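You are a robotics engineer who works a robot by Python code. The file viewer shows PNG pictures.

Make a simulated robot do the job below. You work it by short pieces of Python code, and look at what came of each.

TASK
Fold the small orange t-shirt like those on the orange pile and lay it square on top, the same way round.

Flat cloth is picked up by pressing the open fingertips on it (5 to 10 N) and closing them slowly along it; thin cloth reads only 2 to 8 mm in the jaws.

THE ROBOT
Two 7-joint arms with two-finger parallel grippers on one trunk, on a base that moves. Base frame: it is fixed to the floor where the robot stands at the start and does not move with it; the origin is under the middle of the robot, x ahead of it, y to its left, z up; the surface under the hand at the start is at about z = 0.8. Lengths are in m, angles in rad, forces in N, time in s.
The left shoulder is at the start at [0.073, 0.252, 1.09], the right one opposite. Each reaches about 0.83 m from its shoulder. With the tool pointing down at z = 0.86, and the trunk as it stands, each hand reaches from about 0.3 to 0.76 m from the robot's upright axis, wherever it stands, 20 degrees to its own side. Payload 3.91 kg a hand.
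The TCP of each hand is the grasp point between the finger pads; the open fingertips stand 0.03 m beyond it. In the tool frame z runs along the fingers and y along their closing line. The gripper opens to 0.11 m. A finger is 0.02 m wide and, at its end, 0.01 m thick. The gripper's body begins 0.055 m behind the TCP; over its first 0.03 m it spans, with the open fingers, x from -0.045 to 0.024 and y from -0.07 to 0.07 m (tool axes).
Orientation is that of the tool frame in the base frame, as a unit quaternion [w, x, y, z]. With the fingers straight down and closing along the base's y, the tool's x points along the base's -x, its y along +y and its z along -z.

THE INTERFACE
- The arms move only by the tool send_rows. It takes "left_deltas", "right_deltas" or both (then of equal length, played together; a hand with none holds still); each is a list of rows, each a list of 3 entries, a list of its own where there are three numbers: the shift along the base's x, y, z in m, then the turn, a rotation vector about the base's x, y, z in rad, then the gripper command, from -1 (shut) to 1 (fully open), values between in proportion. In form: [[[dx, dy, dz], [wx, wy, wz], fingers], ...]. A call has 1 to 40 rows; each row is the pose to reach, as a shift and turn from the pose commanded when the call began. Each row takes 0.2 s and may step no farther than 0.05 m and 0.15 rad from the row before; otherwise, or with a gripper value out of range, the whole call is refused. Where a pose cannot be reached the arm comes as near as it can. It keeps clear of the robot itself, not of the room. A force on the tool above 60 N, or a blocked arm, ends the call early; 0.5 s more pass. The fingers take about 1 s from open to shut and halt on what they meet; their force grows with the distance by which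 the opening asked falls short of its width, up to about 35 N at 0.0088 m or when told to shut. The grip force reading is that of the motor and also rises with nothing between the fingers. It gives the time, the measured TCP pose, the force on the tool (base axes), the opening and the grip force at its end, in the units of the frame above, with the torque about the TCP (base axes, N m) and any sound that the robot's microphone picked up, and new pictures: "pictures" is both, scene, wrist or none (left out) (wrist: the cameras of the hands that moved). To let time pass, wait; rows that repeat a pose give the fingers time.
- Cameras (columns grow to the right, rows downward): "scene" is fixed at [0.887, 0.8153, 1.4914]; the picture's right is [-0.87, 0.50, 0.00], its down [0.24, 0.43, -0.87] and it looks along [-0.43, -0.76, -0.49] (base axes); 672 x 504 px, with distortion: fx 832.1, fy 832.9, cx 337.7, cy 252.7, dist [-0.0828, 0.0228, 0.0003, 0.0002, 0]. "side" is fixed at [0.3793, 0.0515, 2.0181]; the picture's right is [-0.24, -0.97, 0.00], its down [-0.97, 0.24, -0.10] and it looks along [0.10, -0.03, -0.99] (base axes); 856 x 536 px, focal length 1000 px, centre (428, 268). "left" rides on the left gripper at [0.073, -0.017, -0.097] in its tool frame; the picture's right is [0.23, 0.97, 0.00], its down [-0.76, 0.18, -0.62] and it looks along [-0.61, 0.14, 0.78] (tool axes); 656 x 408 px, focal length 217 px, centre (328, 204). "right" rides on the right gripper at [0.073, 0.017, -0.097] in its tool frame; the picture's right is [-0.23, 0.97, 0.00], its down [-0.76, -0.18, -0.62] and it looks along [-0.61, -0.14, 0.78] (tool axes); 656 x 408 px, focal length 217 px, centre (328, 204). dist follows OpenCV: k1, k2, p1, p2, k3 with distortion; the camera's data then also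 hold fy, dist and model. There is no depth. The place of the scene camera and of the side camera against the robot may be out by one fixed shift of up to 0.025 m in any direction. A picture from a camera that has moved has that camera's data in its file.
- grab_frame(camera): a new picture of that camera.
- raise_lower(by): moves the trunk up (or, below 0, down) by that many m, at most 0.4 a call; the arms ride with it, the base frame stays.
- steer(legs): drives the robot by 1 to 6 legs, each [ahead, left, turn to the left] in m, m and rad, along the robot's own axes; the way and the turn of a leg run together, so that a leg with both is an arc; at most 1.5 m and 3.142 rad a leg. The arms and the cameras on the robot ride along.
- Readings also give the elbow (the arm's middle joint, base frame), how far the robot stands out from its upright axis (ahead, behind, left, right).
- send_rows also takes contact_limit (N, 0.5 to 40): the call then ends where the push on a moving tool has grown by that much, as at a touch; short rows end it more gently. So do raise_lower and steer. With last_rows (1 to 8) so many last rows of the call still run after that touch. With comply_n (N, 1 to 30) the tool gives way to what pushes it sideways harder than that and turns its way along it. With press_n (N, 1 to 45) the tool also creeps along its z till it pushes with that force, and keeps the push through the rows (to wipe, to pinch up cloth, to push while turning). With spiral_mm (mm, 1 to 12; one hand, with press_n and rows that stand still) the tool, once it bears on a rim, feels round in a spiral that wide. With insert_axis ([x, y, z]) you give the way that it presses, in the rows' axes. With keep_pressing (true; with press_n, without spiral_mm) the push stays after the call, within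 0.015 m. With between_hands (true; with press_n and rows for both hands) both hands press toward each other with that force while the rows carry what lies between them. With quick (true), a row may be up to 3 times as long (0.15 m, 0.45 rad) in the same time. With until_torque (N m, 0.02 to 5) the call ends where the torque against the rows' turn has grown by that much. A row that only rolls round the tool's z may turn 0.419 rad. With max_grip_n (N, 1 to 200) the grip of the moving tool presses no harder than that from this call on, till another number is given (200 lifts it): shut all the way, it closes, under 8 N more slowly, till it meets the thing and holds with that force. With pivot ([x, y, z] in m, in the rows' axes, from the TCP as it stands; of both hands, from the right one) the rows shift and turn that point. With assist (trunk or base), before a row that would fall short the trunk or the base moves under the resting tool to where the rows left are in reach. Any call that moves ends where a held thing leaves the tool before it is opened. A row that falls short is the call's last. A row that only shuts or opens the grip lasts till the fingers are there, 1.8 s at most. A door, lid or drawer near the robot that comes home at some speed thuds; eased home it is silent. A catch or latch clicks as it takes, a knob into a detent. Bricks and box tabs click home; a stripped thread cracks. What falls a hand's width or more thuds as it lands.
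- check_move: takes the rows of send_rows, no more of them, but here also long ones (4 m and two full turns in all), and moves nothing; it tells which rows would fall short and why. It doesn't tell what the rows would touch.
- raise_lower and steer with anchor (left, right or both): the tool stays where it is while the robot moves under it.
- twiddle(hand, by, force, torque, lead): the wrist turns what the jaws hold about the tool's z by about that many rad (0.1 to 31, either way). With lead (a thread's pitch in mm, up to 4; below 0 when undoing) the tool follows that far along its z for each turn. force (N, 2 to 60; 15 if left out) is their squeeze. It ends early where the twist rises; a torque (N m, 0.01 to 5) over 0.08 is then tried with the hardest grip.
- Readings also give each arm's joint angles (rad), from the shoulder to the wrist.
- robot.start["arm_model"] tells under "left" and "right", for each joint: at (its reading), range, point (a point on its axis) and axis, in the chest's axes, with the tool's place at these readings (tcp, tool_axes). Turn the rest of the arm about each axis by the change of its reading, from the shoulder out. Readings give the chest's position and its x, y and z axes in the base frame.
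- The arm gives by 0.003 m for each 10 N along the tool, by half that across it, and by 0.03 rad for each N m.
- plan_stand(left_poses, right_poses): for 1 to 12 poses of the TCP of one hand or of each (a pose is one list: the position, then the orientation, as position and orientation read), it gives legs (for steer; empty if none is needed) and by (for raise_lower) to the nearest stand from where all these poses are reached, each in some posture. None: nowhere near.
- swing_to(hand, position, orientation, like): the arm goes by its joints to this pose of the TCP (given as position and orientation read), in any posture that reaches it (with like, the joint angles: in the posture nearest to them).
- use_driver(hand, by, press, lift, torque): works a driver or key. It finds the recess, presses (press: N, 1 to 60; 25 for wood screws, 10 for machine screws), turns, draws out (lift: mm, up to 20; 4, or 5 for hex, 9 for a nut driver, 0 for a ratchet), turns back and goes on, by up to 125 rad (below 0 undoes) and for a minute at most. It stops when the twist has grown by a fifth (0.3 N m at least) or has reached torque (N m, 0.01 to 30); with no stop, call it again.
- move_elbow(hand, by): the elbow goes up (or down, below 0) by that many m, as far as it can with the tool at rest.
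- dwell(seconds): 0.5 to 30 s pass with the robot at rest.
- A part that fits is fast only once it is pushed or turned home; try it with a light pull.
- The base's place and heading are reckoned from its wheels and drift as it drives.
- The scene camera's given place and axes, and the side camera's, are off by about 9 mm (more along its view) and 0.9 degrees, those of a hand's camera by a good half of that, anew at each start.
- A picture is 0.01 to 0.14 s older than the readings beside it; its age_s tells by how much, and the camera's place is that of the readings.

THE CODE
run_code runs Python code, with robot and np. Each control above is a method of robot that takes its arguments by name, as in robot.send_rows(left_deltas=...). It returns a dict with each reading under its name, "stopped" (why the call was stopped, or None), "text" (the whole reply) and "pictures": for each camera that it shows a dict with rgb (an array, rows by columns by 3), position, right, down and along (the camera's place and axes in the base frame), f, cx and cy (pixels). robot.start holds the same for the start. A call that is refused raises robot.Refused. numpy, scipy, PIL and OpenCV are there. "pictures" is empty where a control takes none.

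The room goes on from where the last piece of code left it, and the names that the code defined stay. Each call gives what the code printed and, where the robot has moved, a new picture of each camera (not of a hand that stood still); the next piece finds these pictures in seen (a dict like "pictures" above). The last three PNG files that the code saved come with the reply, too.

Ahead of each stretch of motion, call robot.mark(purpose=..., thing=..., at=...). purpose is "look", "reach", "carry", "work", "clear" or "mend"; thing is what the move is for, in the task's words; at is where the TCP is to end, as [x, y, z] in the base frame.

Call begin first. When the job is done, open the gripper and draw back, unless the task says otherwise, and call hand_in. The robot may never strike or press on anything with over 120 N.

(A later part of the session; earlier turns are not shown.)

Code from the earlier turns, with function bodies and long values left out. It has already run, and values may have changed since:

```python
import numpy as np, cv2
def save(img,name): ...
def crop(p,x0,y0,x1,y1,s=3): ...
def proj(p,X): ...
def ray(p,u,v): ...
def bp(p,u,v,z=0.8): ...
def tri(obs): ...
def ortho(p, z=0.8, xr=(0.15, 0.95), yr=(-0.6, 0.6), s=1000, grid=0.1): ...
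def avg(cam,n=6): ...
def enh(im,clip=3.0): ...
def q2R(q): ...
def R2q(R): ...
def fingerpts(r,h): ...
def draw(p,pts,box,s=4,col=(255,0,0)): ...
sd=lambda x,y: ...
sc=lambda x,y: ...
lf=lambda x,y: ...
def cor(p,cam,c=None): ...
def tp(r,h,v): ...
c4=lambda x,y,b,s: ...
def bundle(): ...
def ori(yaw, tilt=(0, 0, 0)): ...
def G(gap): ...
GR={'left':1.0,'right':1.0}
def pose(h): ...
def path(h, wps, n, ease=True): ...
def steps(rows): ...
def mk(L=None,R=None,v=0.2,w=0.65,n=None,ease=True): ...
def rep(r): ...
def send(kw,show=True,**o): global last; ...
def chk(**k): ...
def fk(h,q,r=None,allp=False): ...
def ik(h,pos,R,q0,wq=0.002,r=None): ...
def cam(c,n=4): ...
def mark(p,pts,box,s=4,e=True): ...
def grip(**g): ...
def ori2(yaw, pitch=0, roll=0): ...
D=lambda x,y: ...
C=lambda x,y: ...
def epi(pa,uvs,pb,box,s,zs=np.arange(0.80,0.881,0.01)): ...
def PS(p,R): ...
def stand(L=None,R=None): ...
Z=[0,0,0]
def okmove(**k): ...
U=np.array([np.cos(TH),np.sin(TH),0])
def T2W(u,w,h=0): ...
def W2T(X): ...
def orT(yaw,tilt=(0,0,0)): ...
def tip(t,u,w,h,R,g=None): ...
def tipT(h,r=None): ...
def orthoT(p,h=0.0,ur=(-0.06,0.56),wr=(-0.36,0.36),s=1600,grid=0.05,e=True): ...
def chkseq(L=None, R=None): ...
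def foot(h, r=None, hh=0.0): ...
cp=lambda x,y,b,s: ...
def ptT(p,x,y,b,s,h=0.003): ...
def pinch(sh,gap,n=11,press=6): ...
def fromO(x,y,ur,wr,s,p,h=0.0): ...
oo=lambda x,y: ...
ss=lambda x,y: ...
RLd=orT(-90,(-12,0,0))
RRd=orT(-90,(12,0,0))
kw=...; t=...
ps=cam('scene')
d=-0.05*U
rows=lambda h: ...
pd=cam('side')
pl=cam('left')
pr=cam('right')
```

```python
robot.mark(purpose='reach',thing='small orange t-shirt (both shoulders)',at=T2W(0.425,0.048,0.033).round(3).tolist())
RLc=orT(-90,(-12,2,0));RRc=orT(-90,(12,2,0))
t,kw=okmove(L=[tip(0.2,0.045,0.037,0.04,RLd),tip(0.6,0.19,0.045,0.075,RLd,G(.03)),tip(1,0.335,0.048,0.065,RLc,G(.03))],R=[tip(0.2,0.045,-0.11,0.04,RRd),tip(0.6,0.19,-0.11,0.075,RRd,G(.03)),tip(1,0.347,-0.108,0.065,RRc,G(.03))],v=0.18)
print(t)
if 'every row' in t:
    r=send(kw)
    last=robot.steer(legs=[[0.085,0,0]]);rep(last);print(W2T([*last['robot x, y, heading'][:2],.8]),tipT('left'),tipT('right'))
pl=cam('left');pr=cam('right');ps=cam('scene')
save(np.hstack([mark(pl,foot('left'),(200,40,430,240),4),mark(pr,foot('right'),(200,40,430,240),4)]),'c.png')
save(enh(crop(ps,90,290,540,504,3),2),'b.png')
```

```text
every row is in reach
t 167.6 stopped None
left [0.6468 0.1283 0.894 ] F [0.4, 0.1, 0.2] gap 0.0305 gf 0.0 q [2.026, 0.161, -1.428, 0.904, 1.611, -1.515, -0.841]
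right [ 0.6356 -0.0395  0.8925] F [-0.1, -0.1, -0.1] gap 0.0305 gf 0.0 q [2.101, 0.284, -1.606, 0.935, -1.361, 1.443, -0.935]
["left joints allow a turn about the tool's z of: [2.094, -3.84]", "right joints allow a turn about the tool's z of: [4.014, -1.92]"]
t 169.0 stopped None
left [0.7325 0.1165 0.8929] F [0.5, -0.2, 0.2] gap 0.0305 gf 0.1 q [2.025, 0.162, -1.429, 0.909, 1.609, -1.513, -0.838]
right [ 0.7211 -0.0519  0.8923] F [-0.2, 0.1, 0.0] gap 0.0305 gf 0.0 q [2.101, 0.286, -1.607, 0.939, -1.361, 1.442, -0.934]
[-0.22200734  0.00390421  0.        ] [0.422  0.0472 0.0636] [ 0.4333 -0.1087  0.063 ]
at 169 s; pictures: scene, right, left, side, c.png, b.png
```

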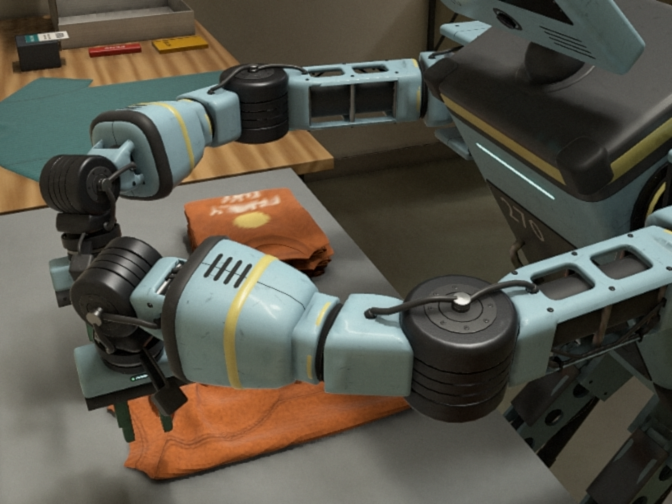

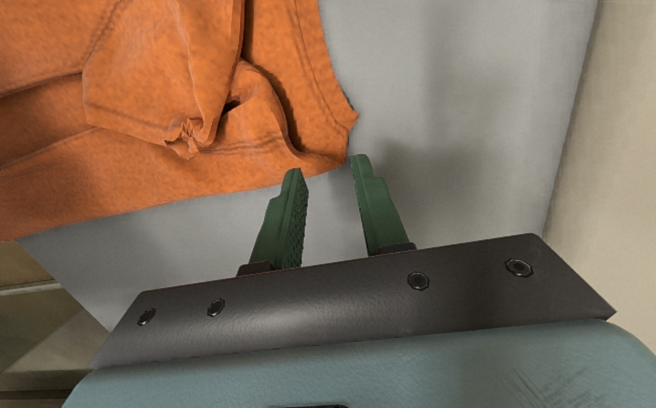

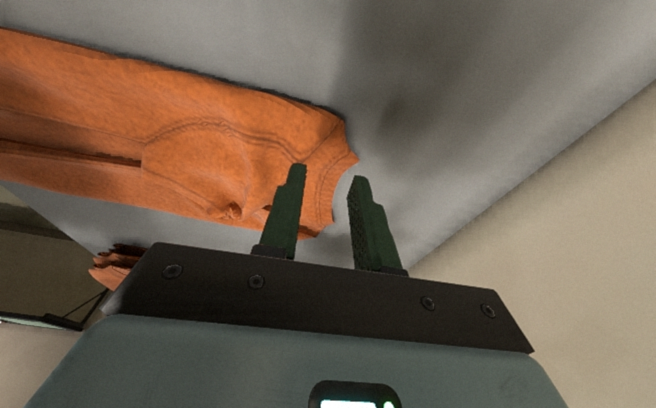

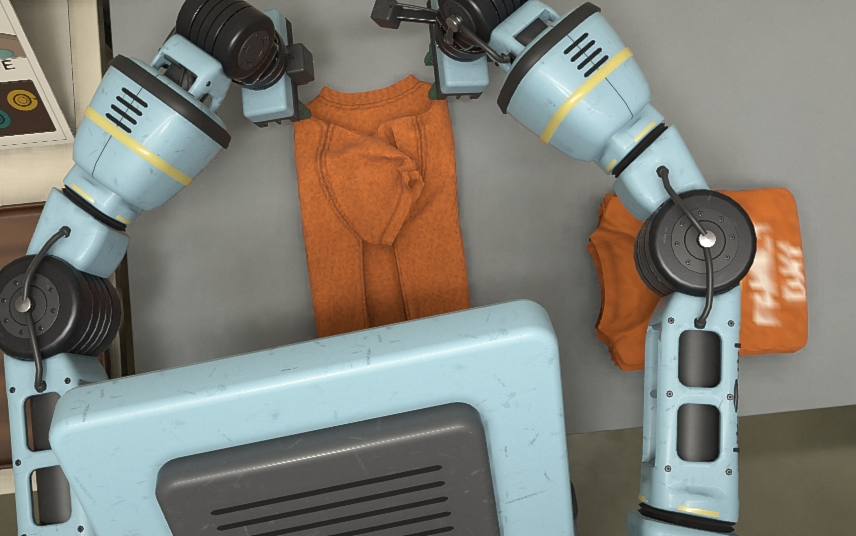

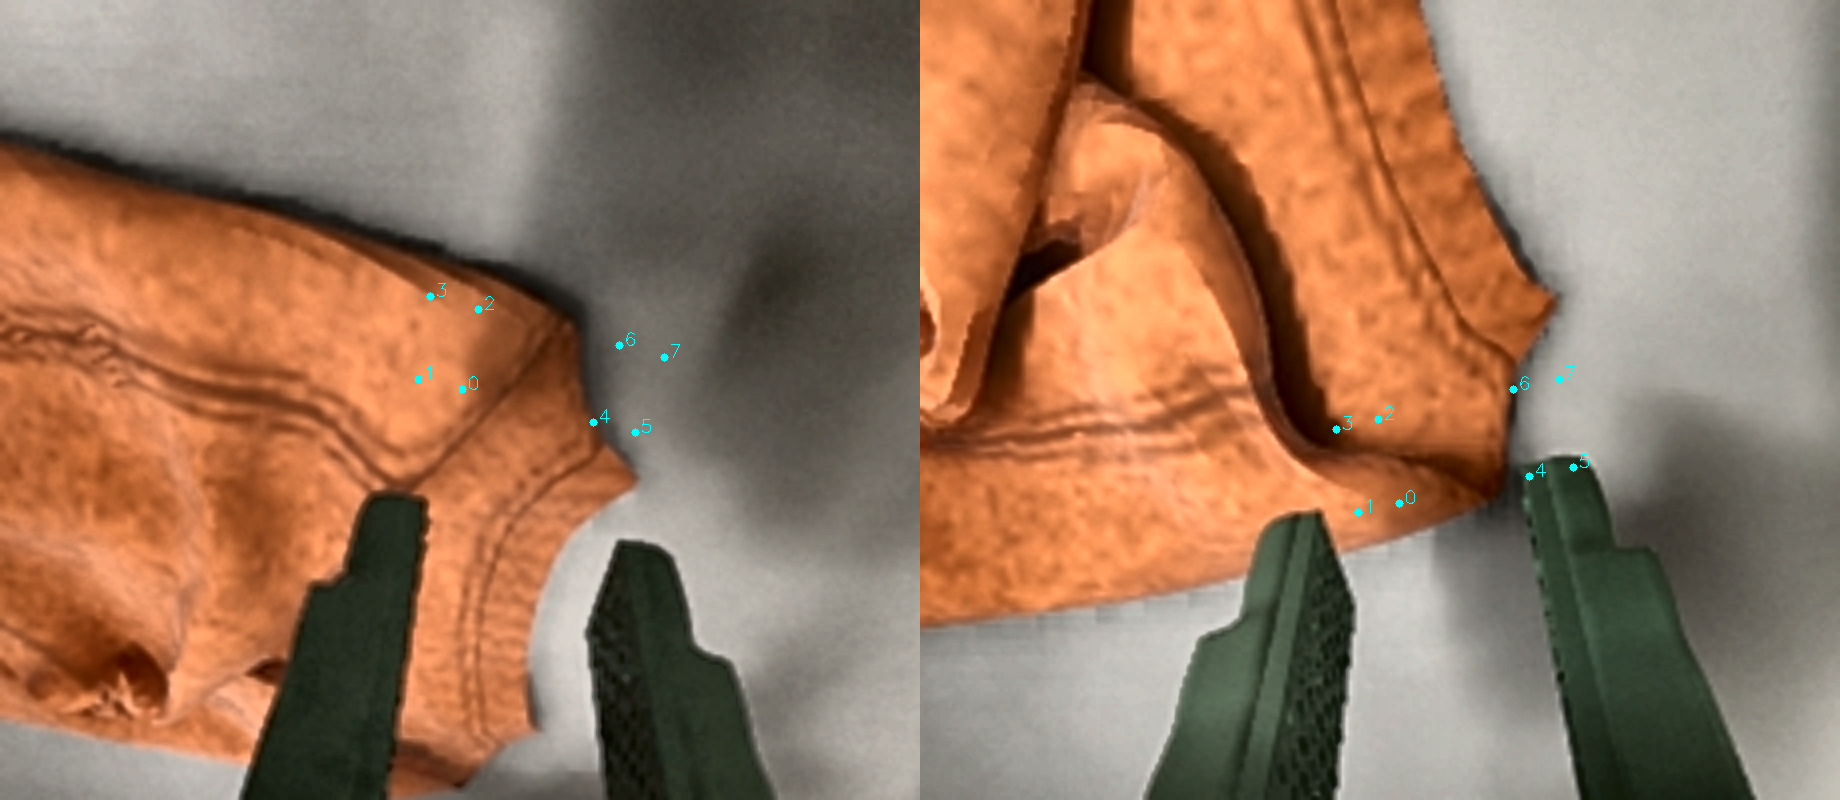

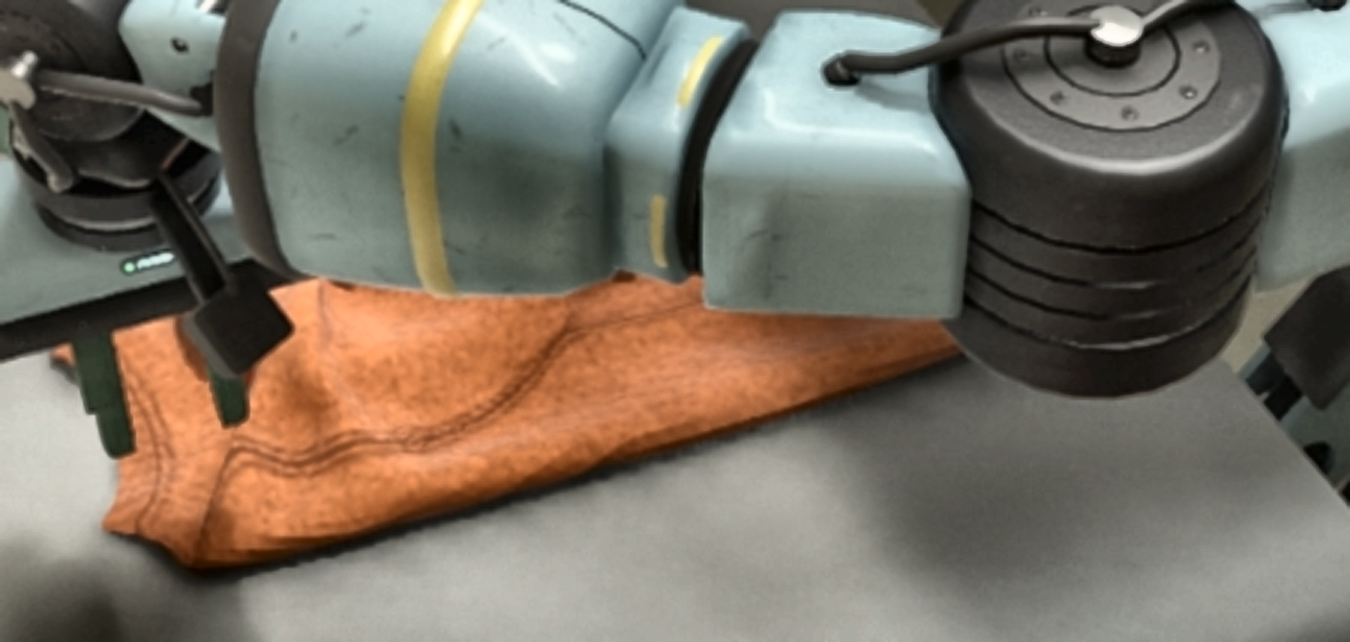

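```python
RLc=orT(-90,(-3,2,0));RRc=orT(-90,(3,2,0))
t,kw=okmove(L=[tip(1,0.418,0.049,0.006,RLc)],R=[tip(1,0.431,-0.107,0.006,RRc)],v=0.08);print(t)
r=send(kw,show=False)
r=send({h+'_deltas':[[Z,Z,GR[h]]]*3 for h in('left','right')},press_n=6)
print(tipT('left'),tipT('right'))
pl=cam('left',2);pr=cam('right',2)
a=np.hstack([enh(crop(pl,230,90,430,260,4),2),enh(crop(pr,230,90,430,260,4),2)])
r=pinch({'left':-0.011*U,'right':-0.011*U},0.03,n=8)
print(tipT('left'),tipT('right'))
pl=cam('left',2);pr=cam('right',2);pd=cam('side')
save(np.vstack([a,np.hstack([enh(crop(pl,230,90,430,260,4),2),enh(crop(pr,230,90,430,260,4),2)])]),'a.png')
save(orthoT(pd,ur=(0.1,0.50),wr=(-0.22,0.16),s=2000,grid=0.02),'b.png')
```

```text
every row is in reach
t 171.4 stopped None
left [0.7265 0.1141 0.8327] F [0.2, 0.4, 4.1] gap 0.0275 gf 0.0 q [1.962, 0.08, -1.511, 0.836, 1.496, -1.501, -0.822]
right [ 0.7191 -0.045   0.8337] F [0.5, -0.2, 5.0] gap 0.0302 gf 0.1 q [2.044, 0.187, -1.698, 0.857, -1.461, 1.426, -0.906]
["left joints allow a turn about the tool's z of: [2.094, -3.84]", "right joints allow a turn about the tool's z of: [3.84, -2.094]"]
[0.4165 0.0487 0.0028] [ 0.4303 -0.1068  0.0038]
t 173.4 stopped None
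left [0.7175 0.1151 0.8328] F [1.7, 0.1, 7.3] gap 0.0043 gf 21.6 q [1.957, 0.119, -1.51, 0.927, 1.485, -1.497, -0.768]
right [ 0.7088 -0.0428  0.8346] F [1.4, 0.3, 5.5] gap 0.003 gf 7.8 q [2.049, 0.23, -1.7, 0.962, -1.471, 1.408, -0.852]
["left joints allow a turn about the tool's z of: [2.094, -3.84]", "right joints allow a turn about the tool's z of: [3.84, -2.094]"]
[0.4077 0.0484 0.0029] [ 0.4201 -0.1059  0.0047]
at 174 s; pictures: scene, right, left, side, a.png, b.png
```

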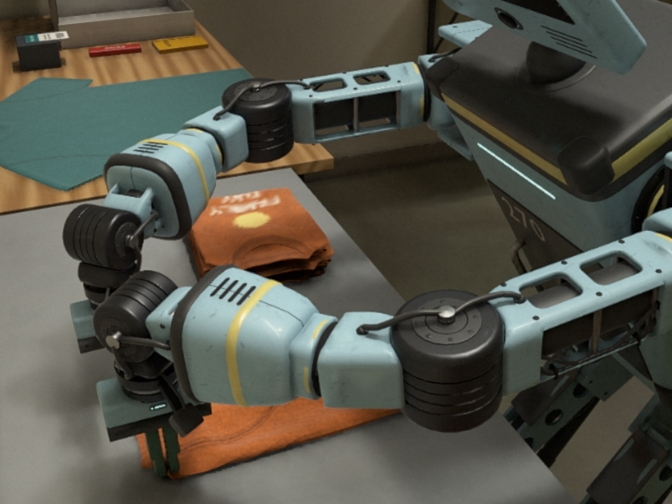

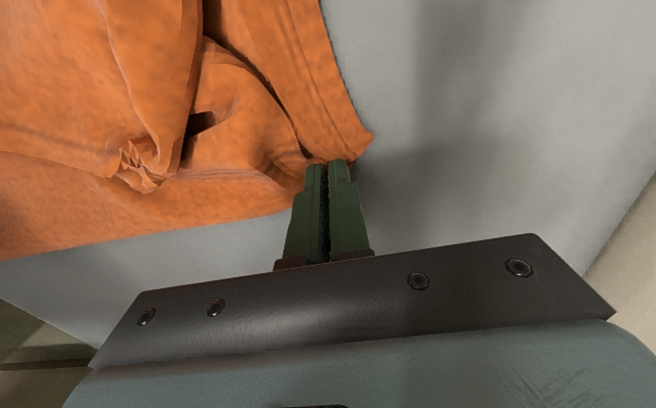

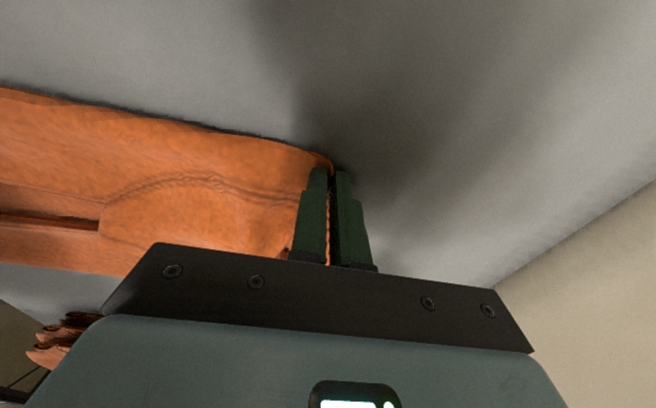

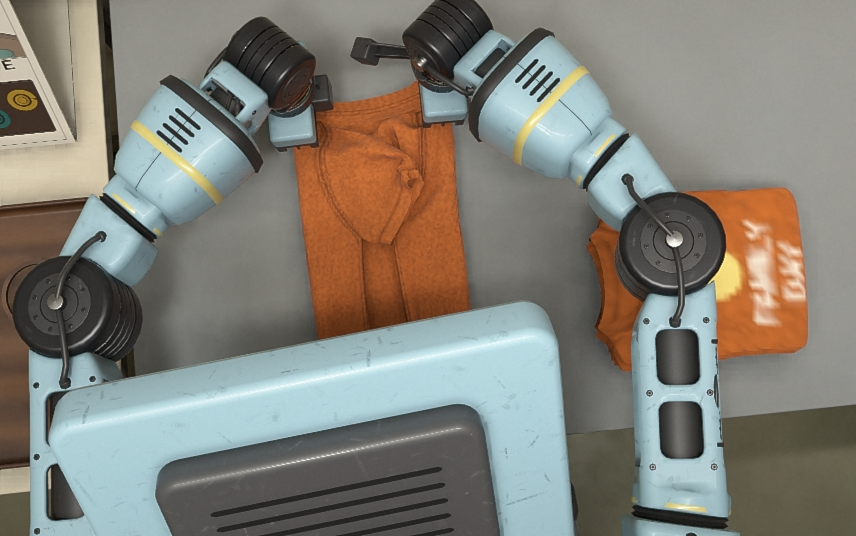

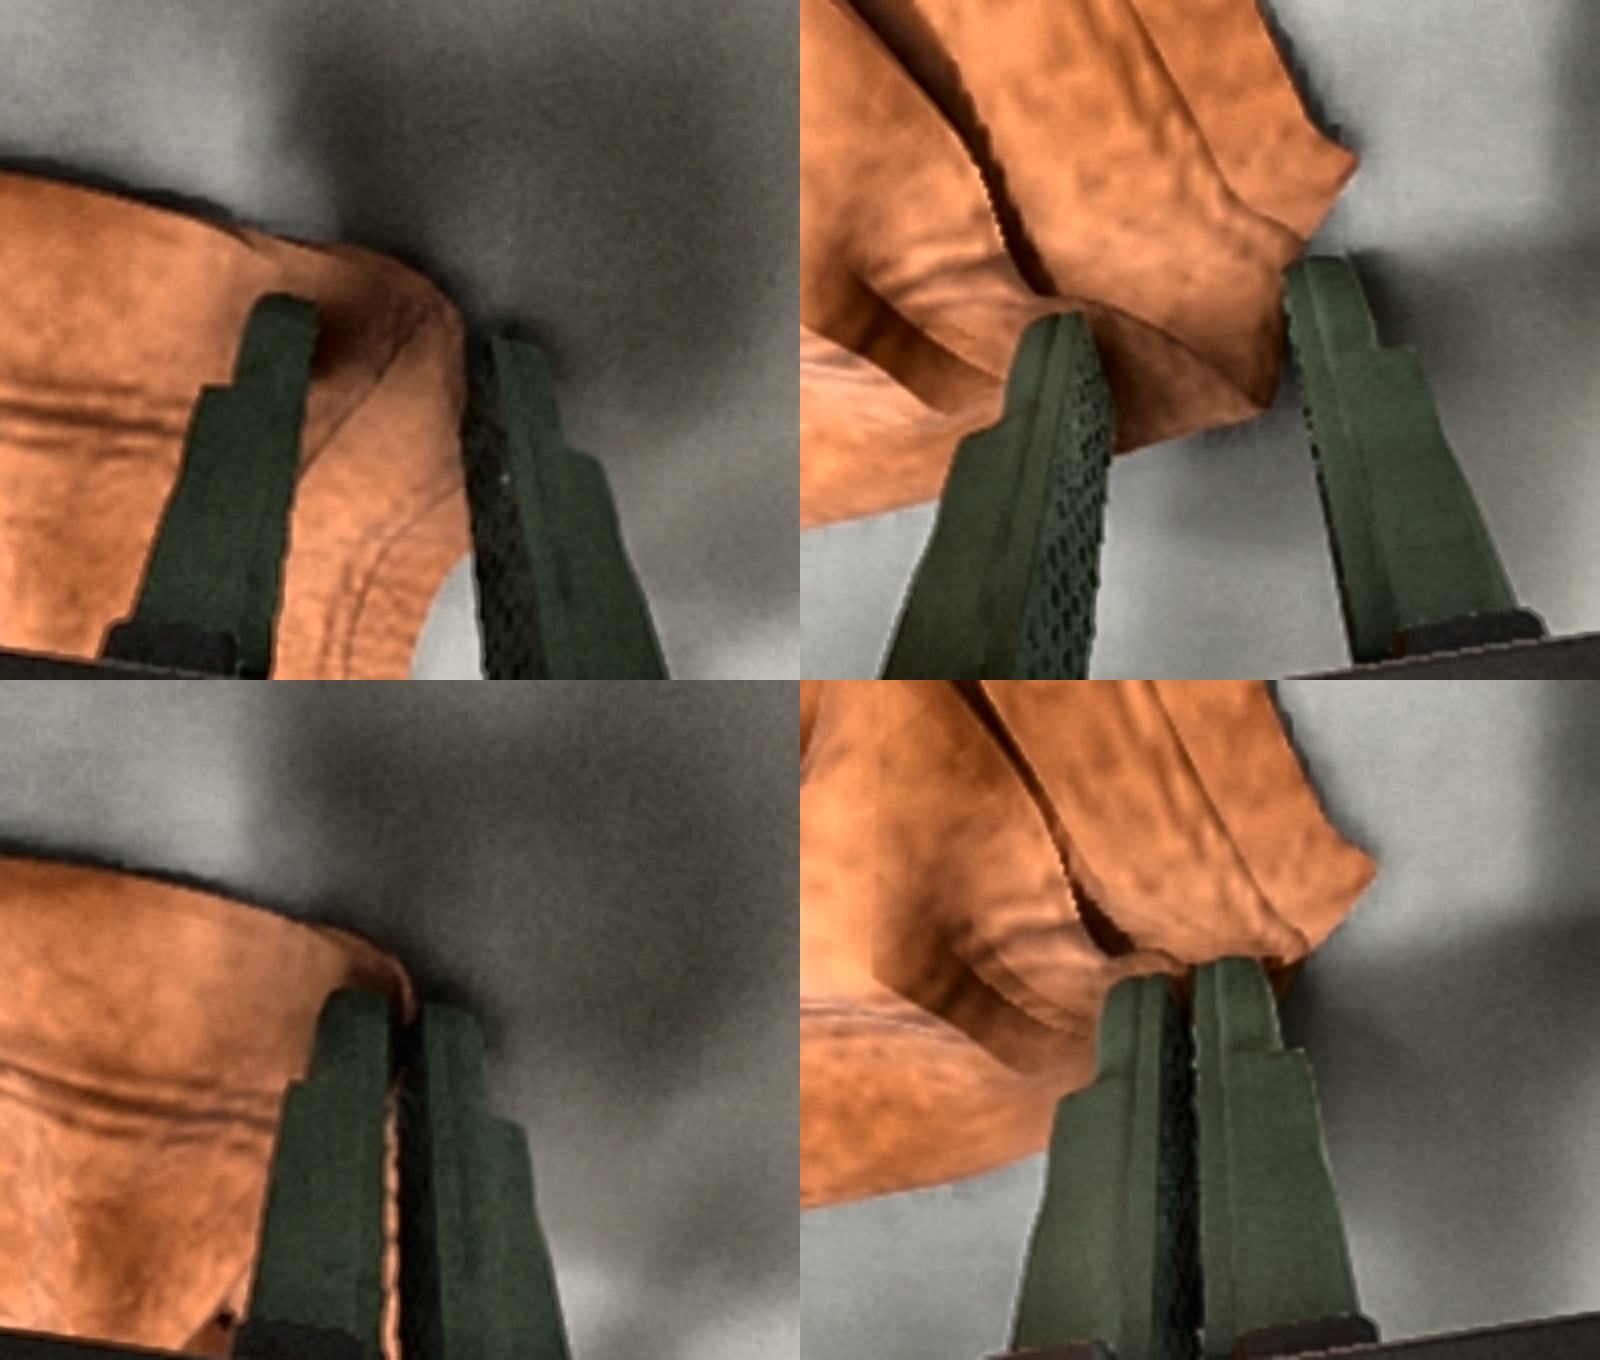

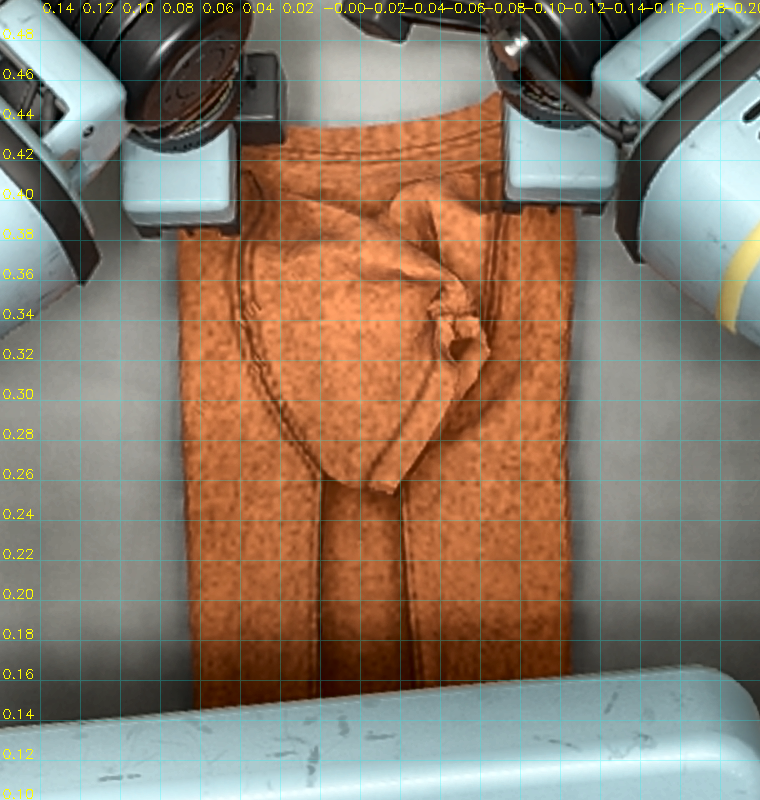

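```python
robot.mark(purpose='work',thing='small orange t-shirt (fold in half, collar over hem)',at=T2W(-0.03,0.04,0.045).round(3).tolist())
t,kw=okmove(L=[tip(0.33,0.395,0.048,0.065,orT(-90,(-5,0,0))),tip(0.67,0.352,0.047,0.13,orT(-90,(-7,-4,0))),tip(1,0.285,0.046,0.175,orT(-90,(-8,-10,0)))],
            R=[tip(0.33,0.407,-0.106,0.067,orT(-90,(5,0,0))),tip(0.67,0.362,-0.107,0.134,orT(-90,(7,-4,0))),tip(1,0.293,-0.108,0.181,orT(-90,(8,-10,0)))],v=0.13)
print(t)
if 'every row' in t: r=send(kw)
pl=cam('left',2);pr=cam('right',2);ps=cam('scene')
save(np.hstack([enh(crop(pl,100,0,450,260,3),2),enh(crop(pr,100,0,450,260,3),2)]),'a.png');save(enh(crop(ps,150,200,540,504,3),2),'b.png')
```

```text
every row is in reach
t 176.7 stopped None
left [0.5892 0.1333 1.0009] F [-0.2, -0.3, -0.1] gap 0.0043 gf 22.3 q [2.173, 0.435, -1.356, 1.801, 1.552, -1.625, -0.208]
right [ 0.5759 -0.0301  1.0071] F [0.1, 0.2, -0.2] gap 0.003 gf 7.1 q [2.361, 0.611, -1.576, 1.85, -1.445, 1.47, -0.316]
["left joints allow a turn about the tool's z of: [2.793, -3.142]", "right joints allow a turn about the tool's z of: [3.316, -2.618]"]
at 178 s; pictures: scene, right, left, side, b.png
```

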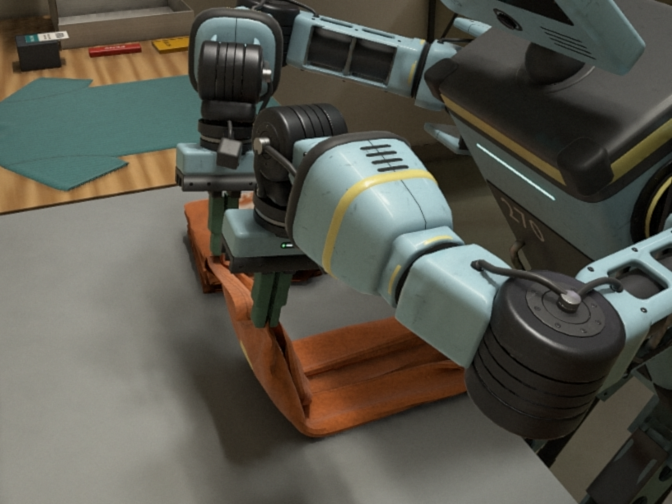

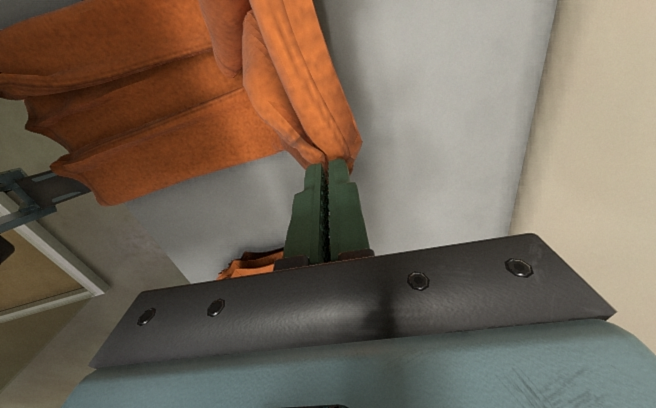

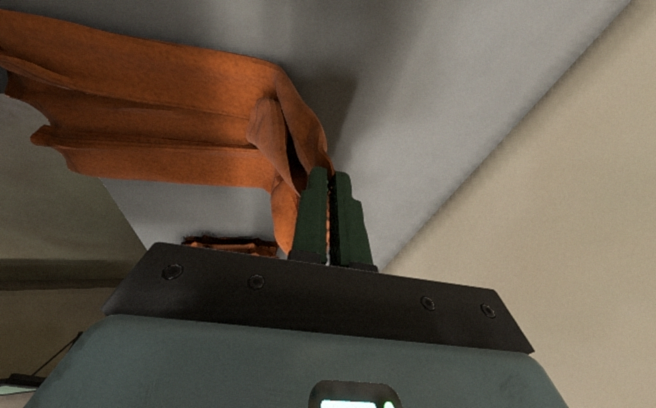

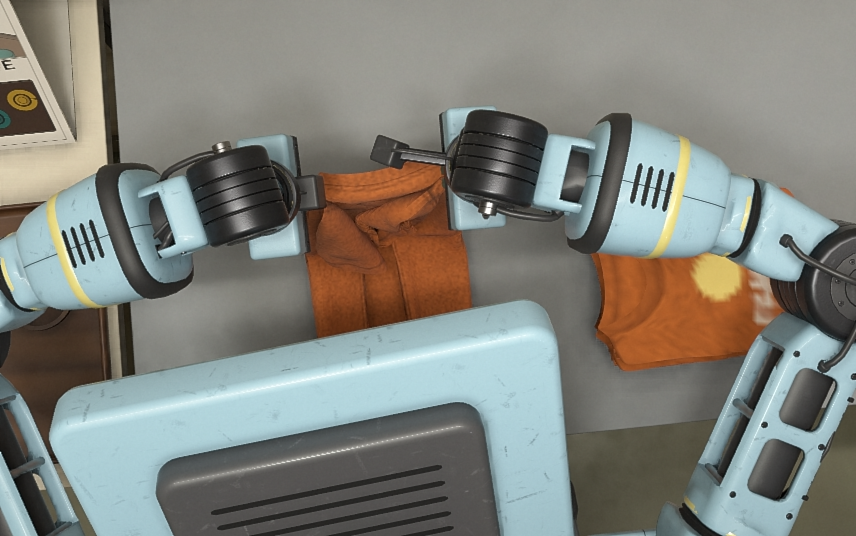

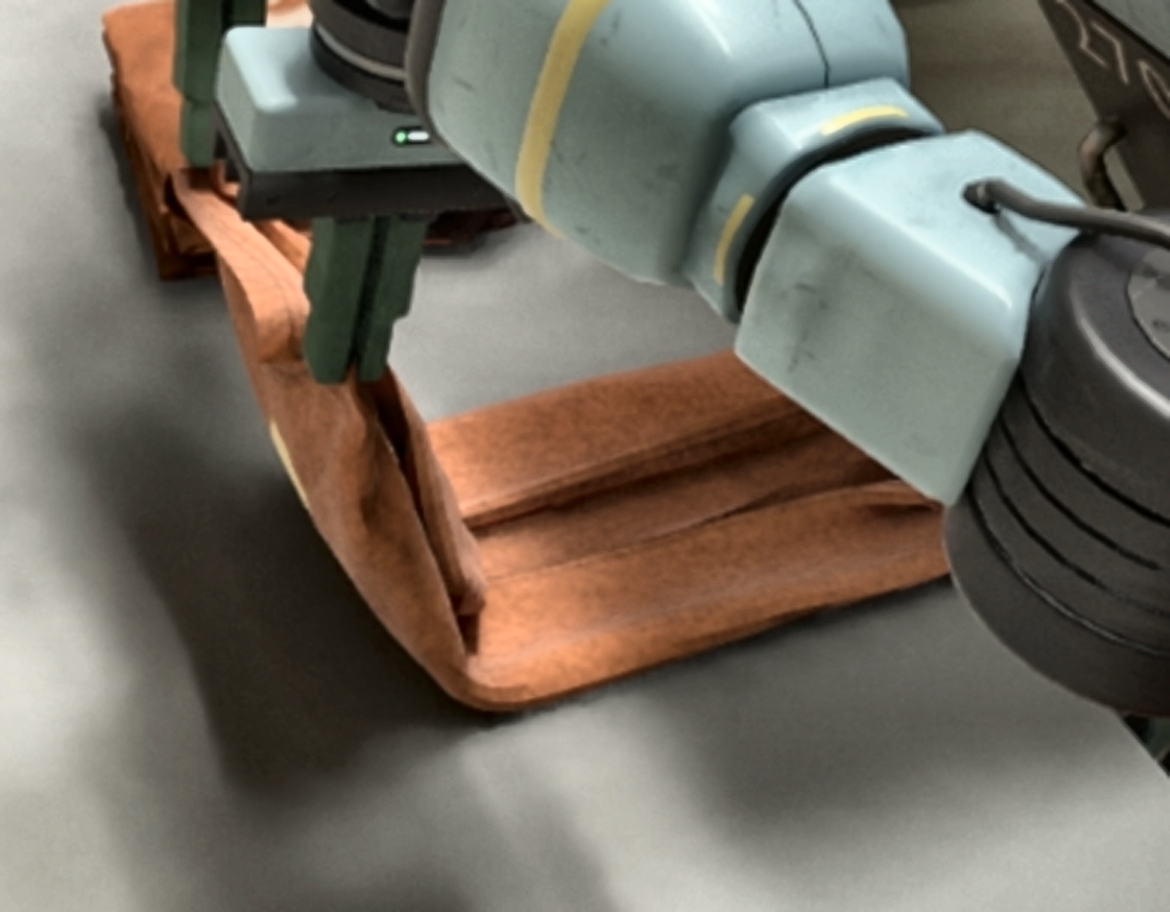

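```python
last=robot.steer(legs=[[-0.21,0,0]]);rep(last);print(W2T([*last['robot x, y, heading'][:2],.8]),tipT('left'),tipT('right'))
pl=cam('left',2);pr=cam('right',2);ps=cam('scene');pd=cam('side')
save(np.hstack([enh(crop(pl,200,0,520,260,3),2),enh(crop(pr,180,0,500,260,3),2)]),'a.png');save(enh(crop(ps,230,200,560,470,4),2),'b.png')
save(orthoT(pd,ur=(-0.06,0.30),wr=(-0.22,0.16),s=2500,grid=0.02),'c.png')
```

```text
t 179.9 stopped None
left [0.3816 0.1619 1.0009] F [0.2, -0.3, -0.2] gap 0.0043 gf 22.2 q [2.171, 0.431, -1.358, 1.799, 1.552, -1.625, -0.208]
right [ 3.6910e-01 -9.0000e-04  1.0069e+00] F [0.1, 0.2, -0.3] gap 0.003 gf 6.3 q [2.36, 0.611, -1.576, 1.848, -1.445, 1.47, -0.318]
[-0.43146576 -0.0022063   0.        ] [0.0743 0.0475 0.1716] [ 0.0836 -0.1073  0.1776]
at 180 s; pictures: scene, right, left, side, a.png, b.png, c.png
```

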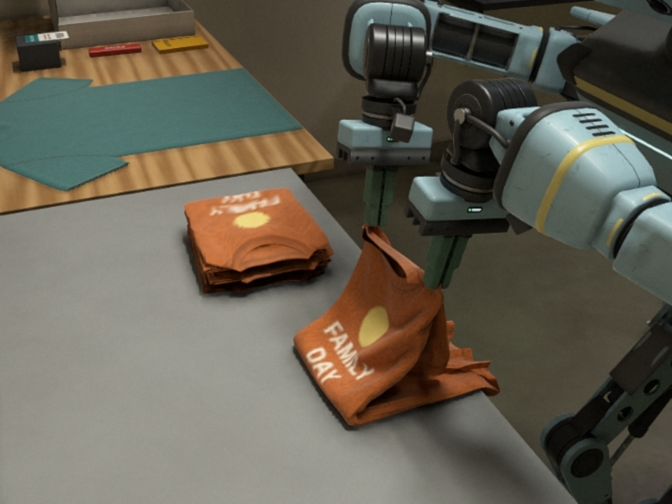

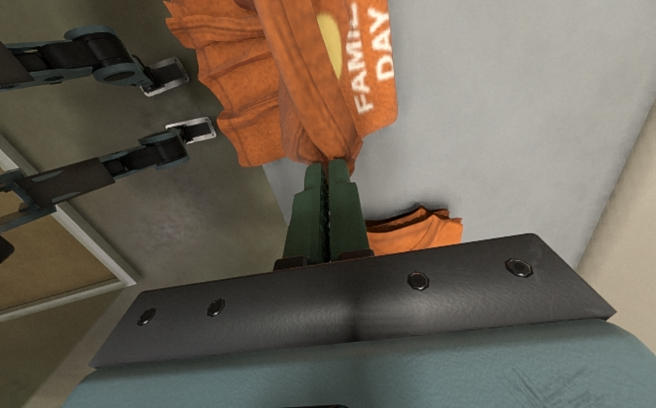

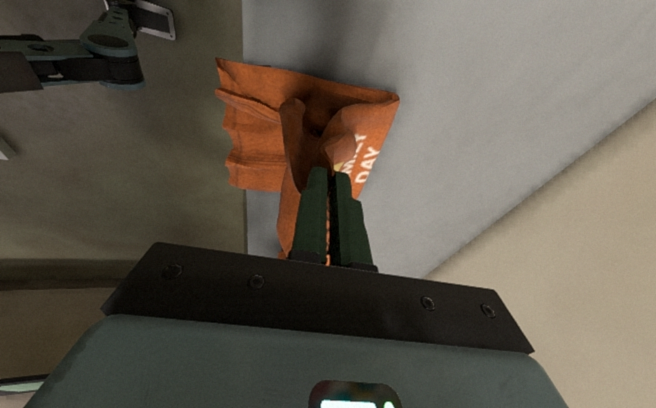

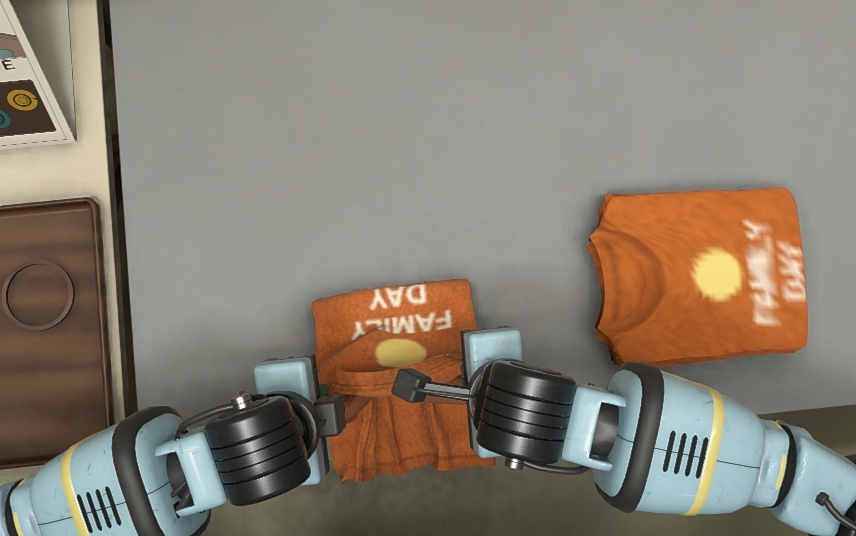

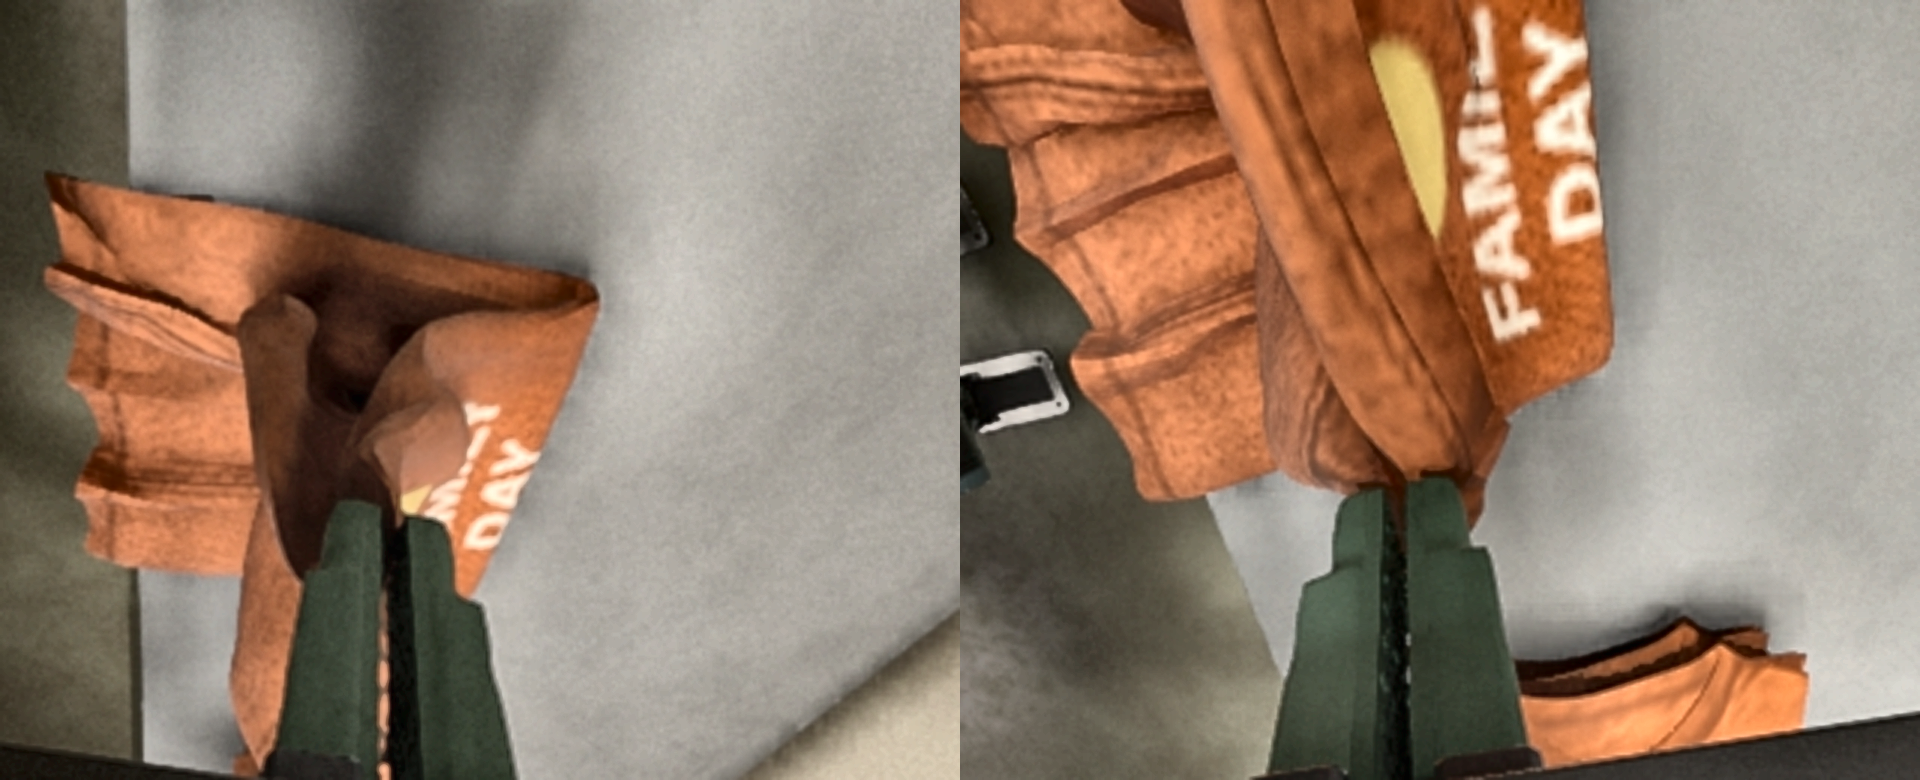

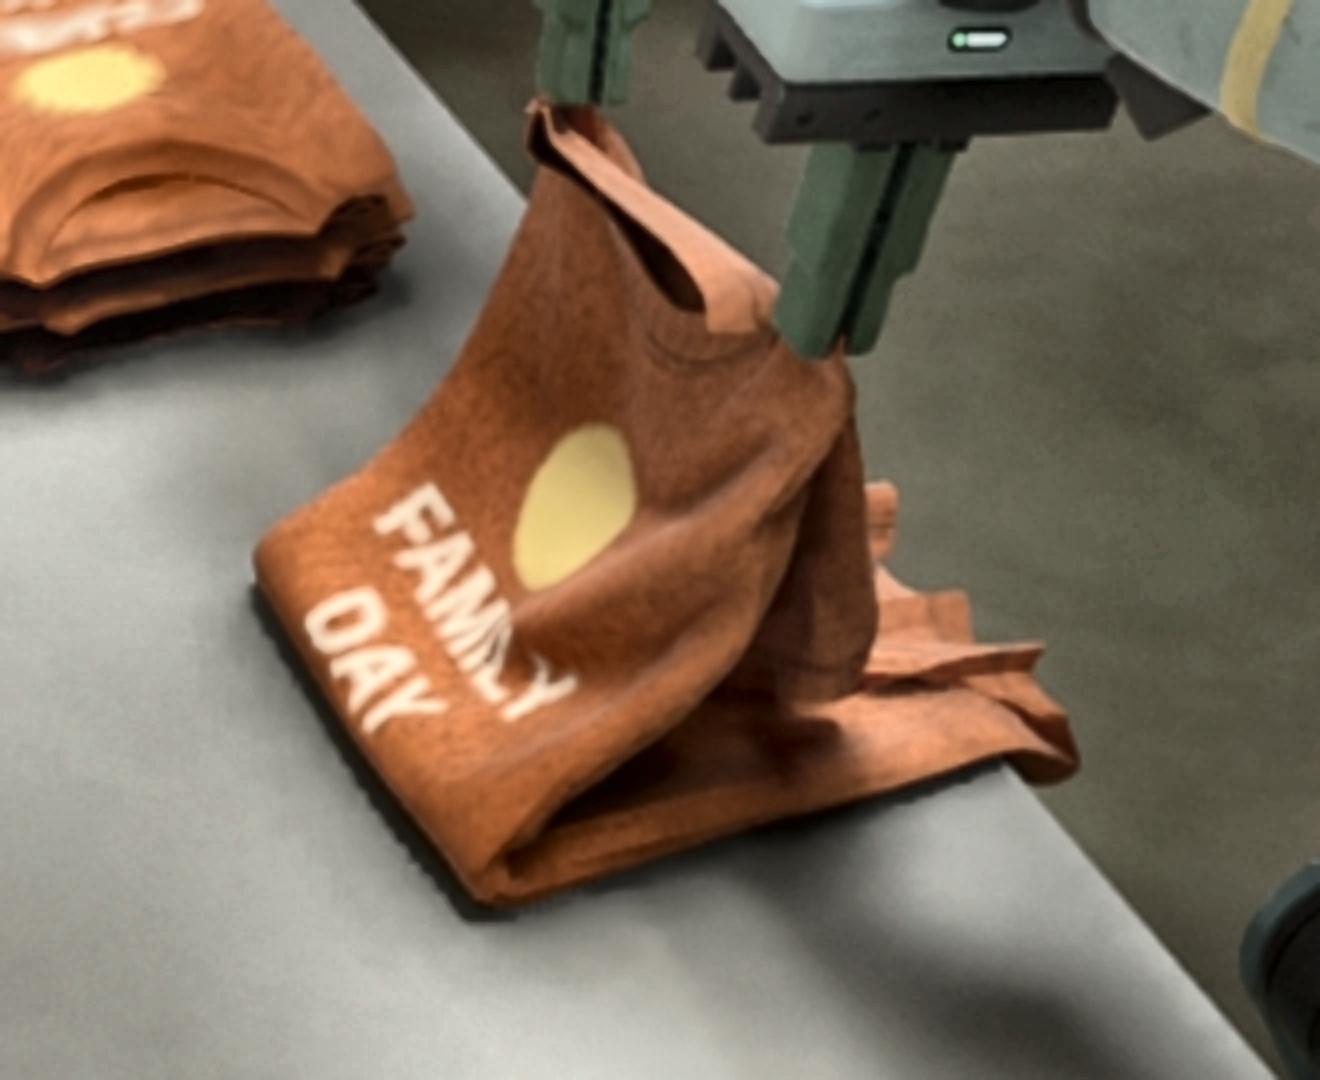

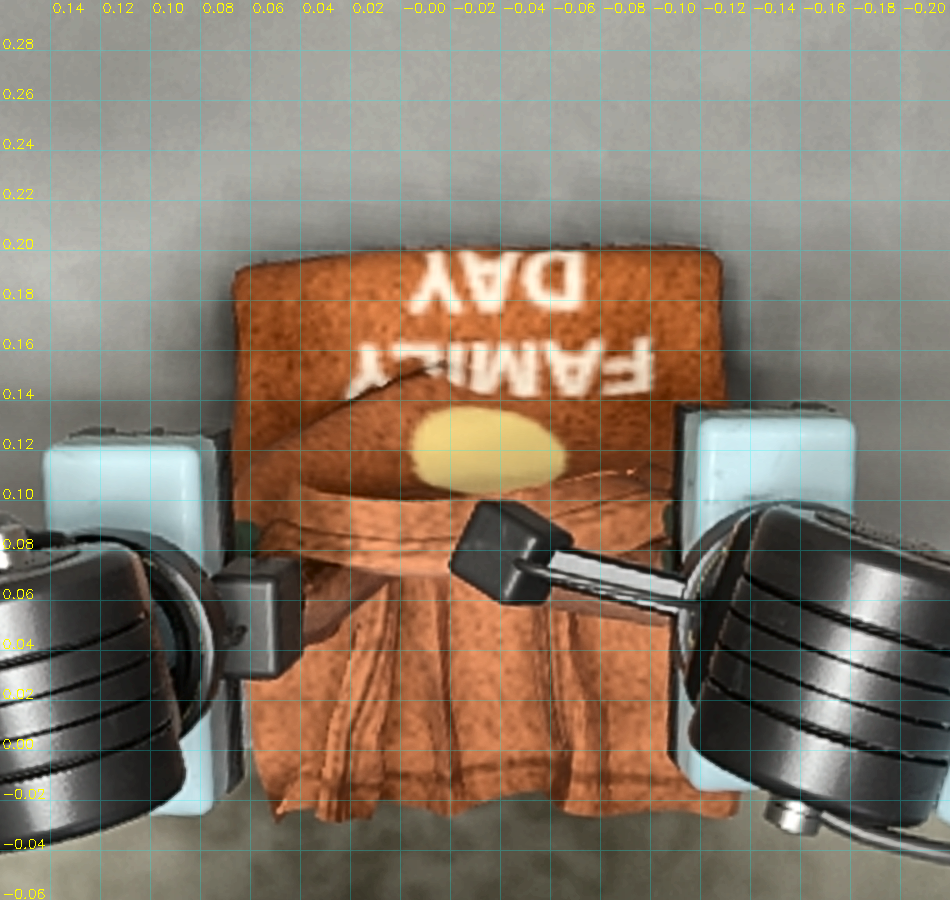

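```python
S2=lambda x,y:cp(x,y,(230,200),4);L2=lambda x,y:cp(x,y,(200,0),3)
for a,b in[((830,697),(285,295)),((860,680),(250,310)),((780,698),(315,320))]:
    X,e=tri([(ps,*S2(*a)),(pl,*L2(*b))]);print(W2T(X).round(3),e)
X,e=tri([(ps,*S2(1075,765)),(pl,*L2(48,172))]);print('hemL',W2T(X).round(3),e)
pl=cam('left',8);ps=cam('scene',8);pd=cam('side',8)
gam=lambda im,g:(255*(im/255.)**g).astype(np.uint8)
save(enh(gam(crop(pl,255,70,365,210,9),.6),3),'a.png');save(enh(gam(crop(ps,385,280,485,400,9),.6),3),'b.png');save(enh(gam(crop(pd,300,340,420,450,9),.6),3),'c.png')
```

```text
[0.057 0.038 0.022] [array([1.2, 0.6]), array([0.9, 1.4])]
[0.044 0.031 0.02 ] [array([0.1, 0.1]), array([0.1, 0.1])]
[0.071 0.029 0.019] [array([1.3, 0.8]), array([0.9, 1.5])]
hemL [-0.033  0.048 -0.026] [array([1.1, 0.1]), array([1.3, 1.1])]
at 180 s; pictures: a.png, b.png, c.png
```

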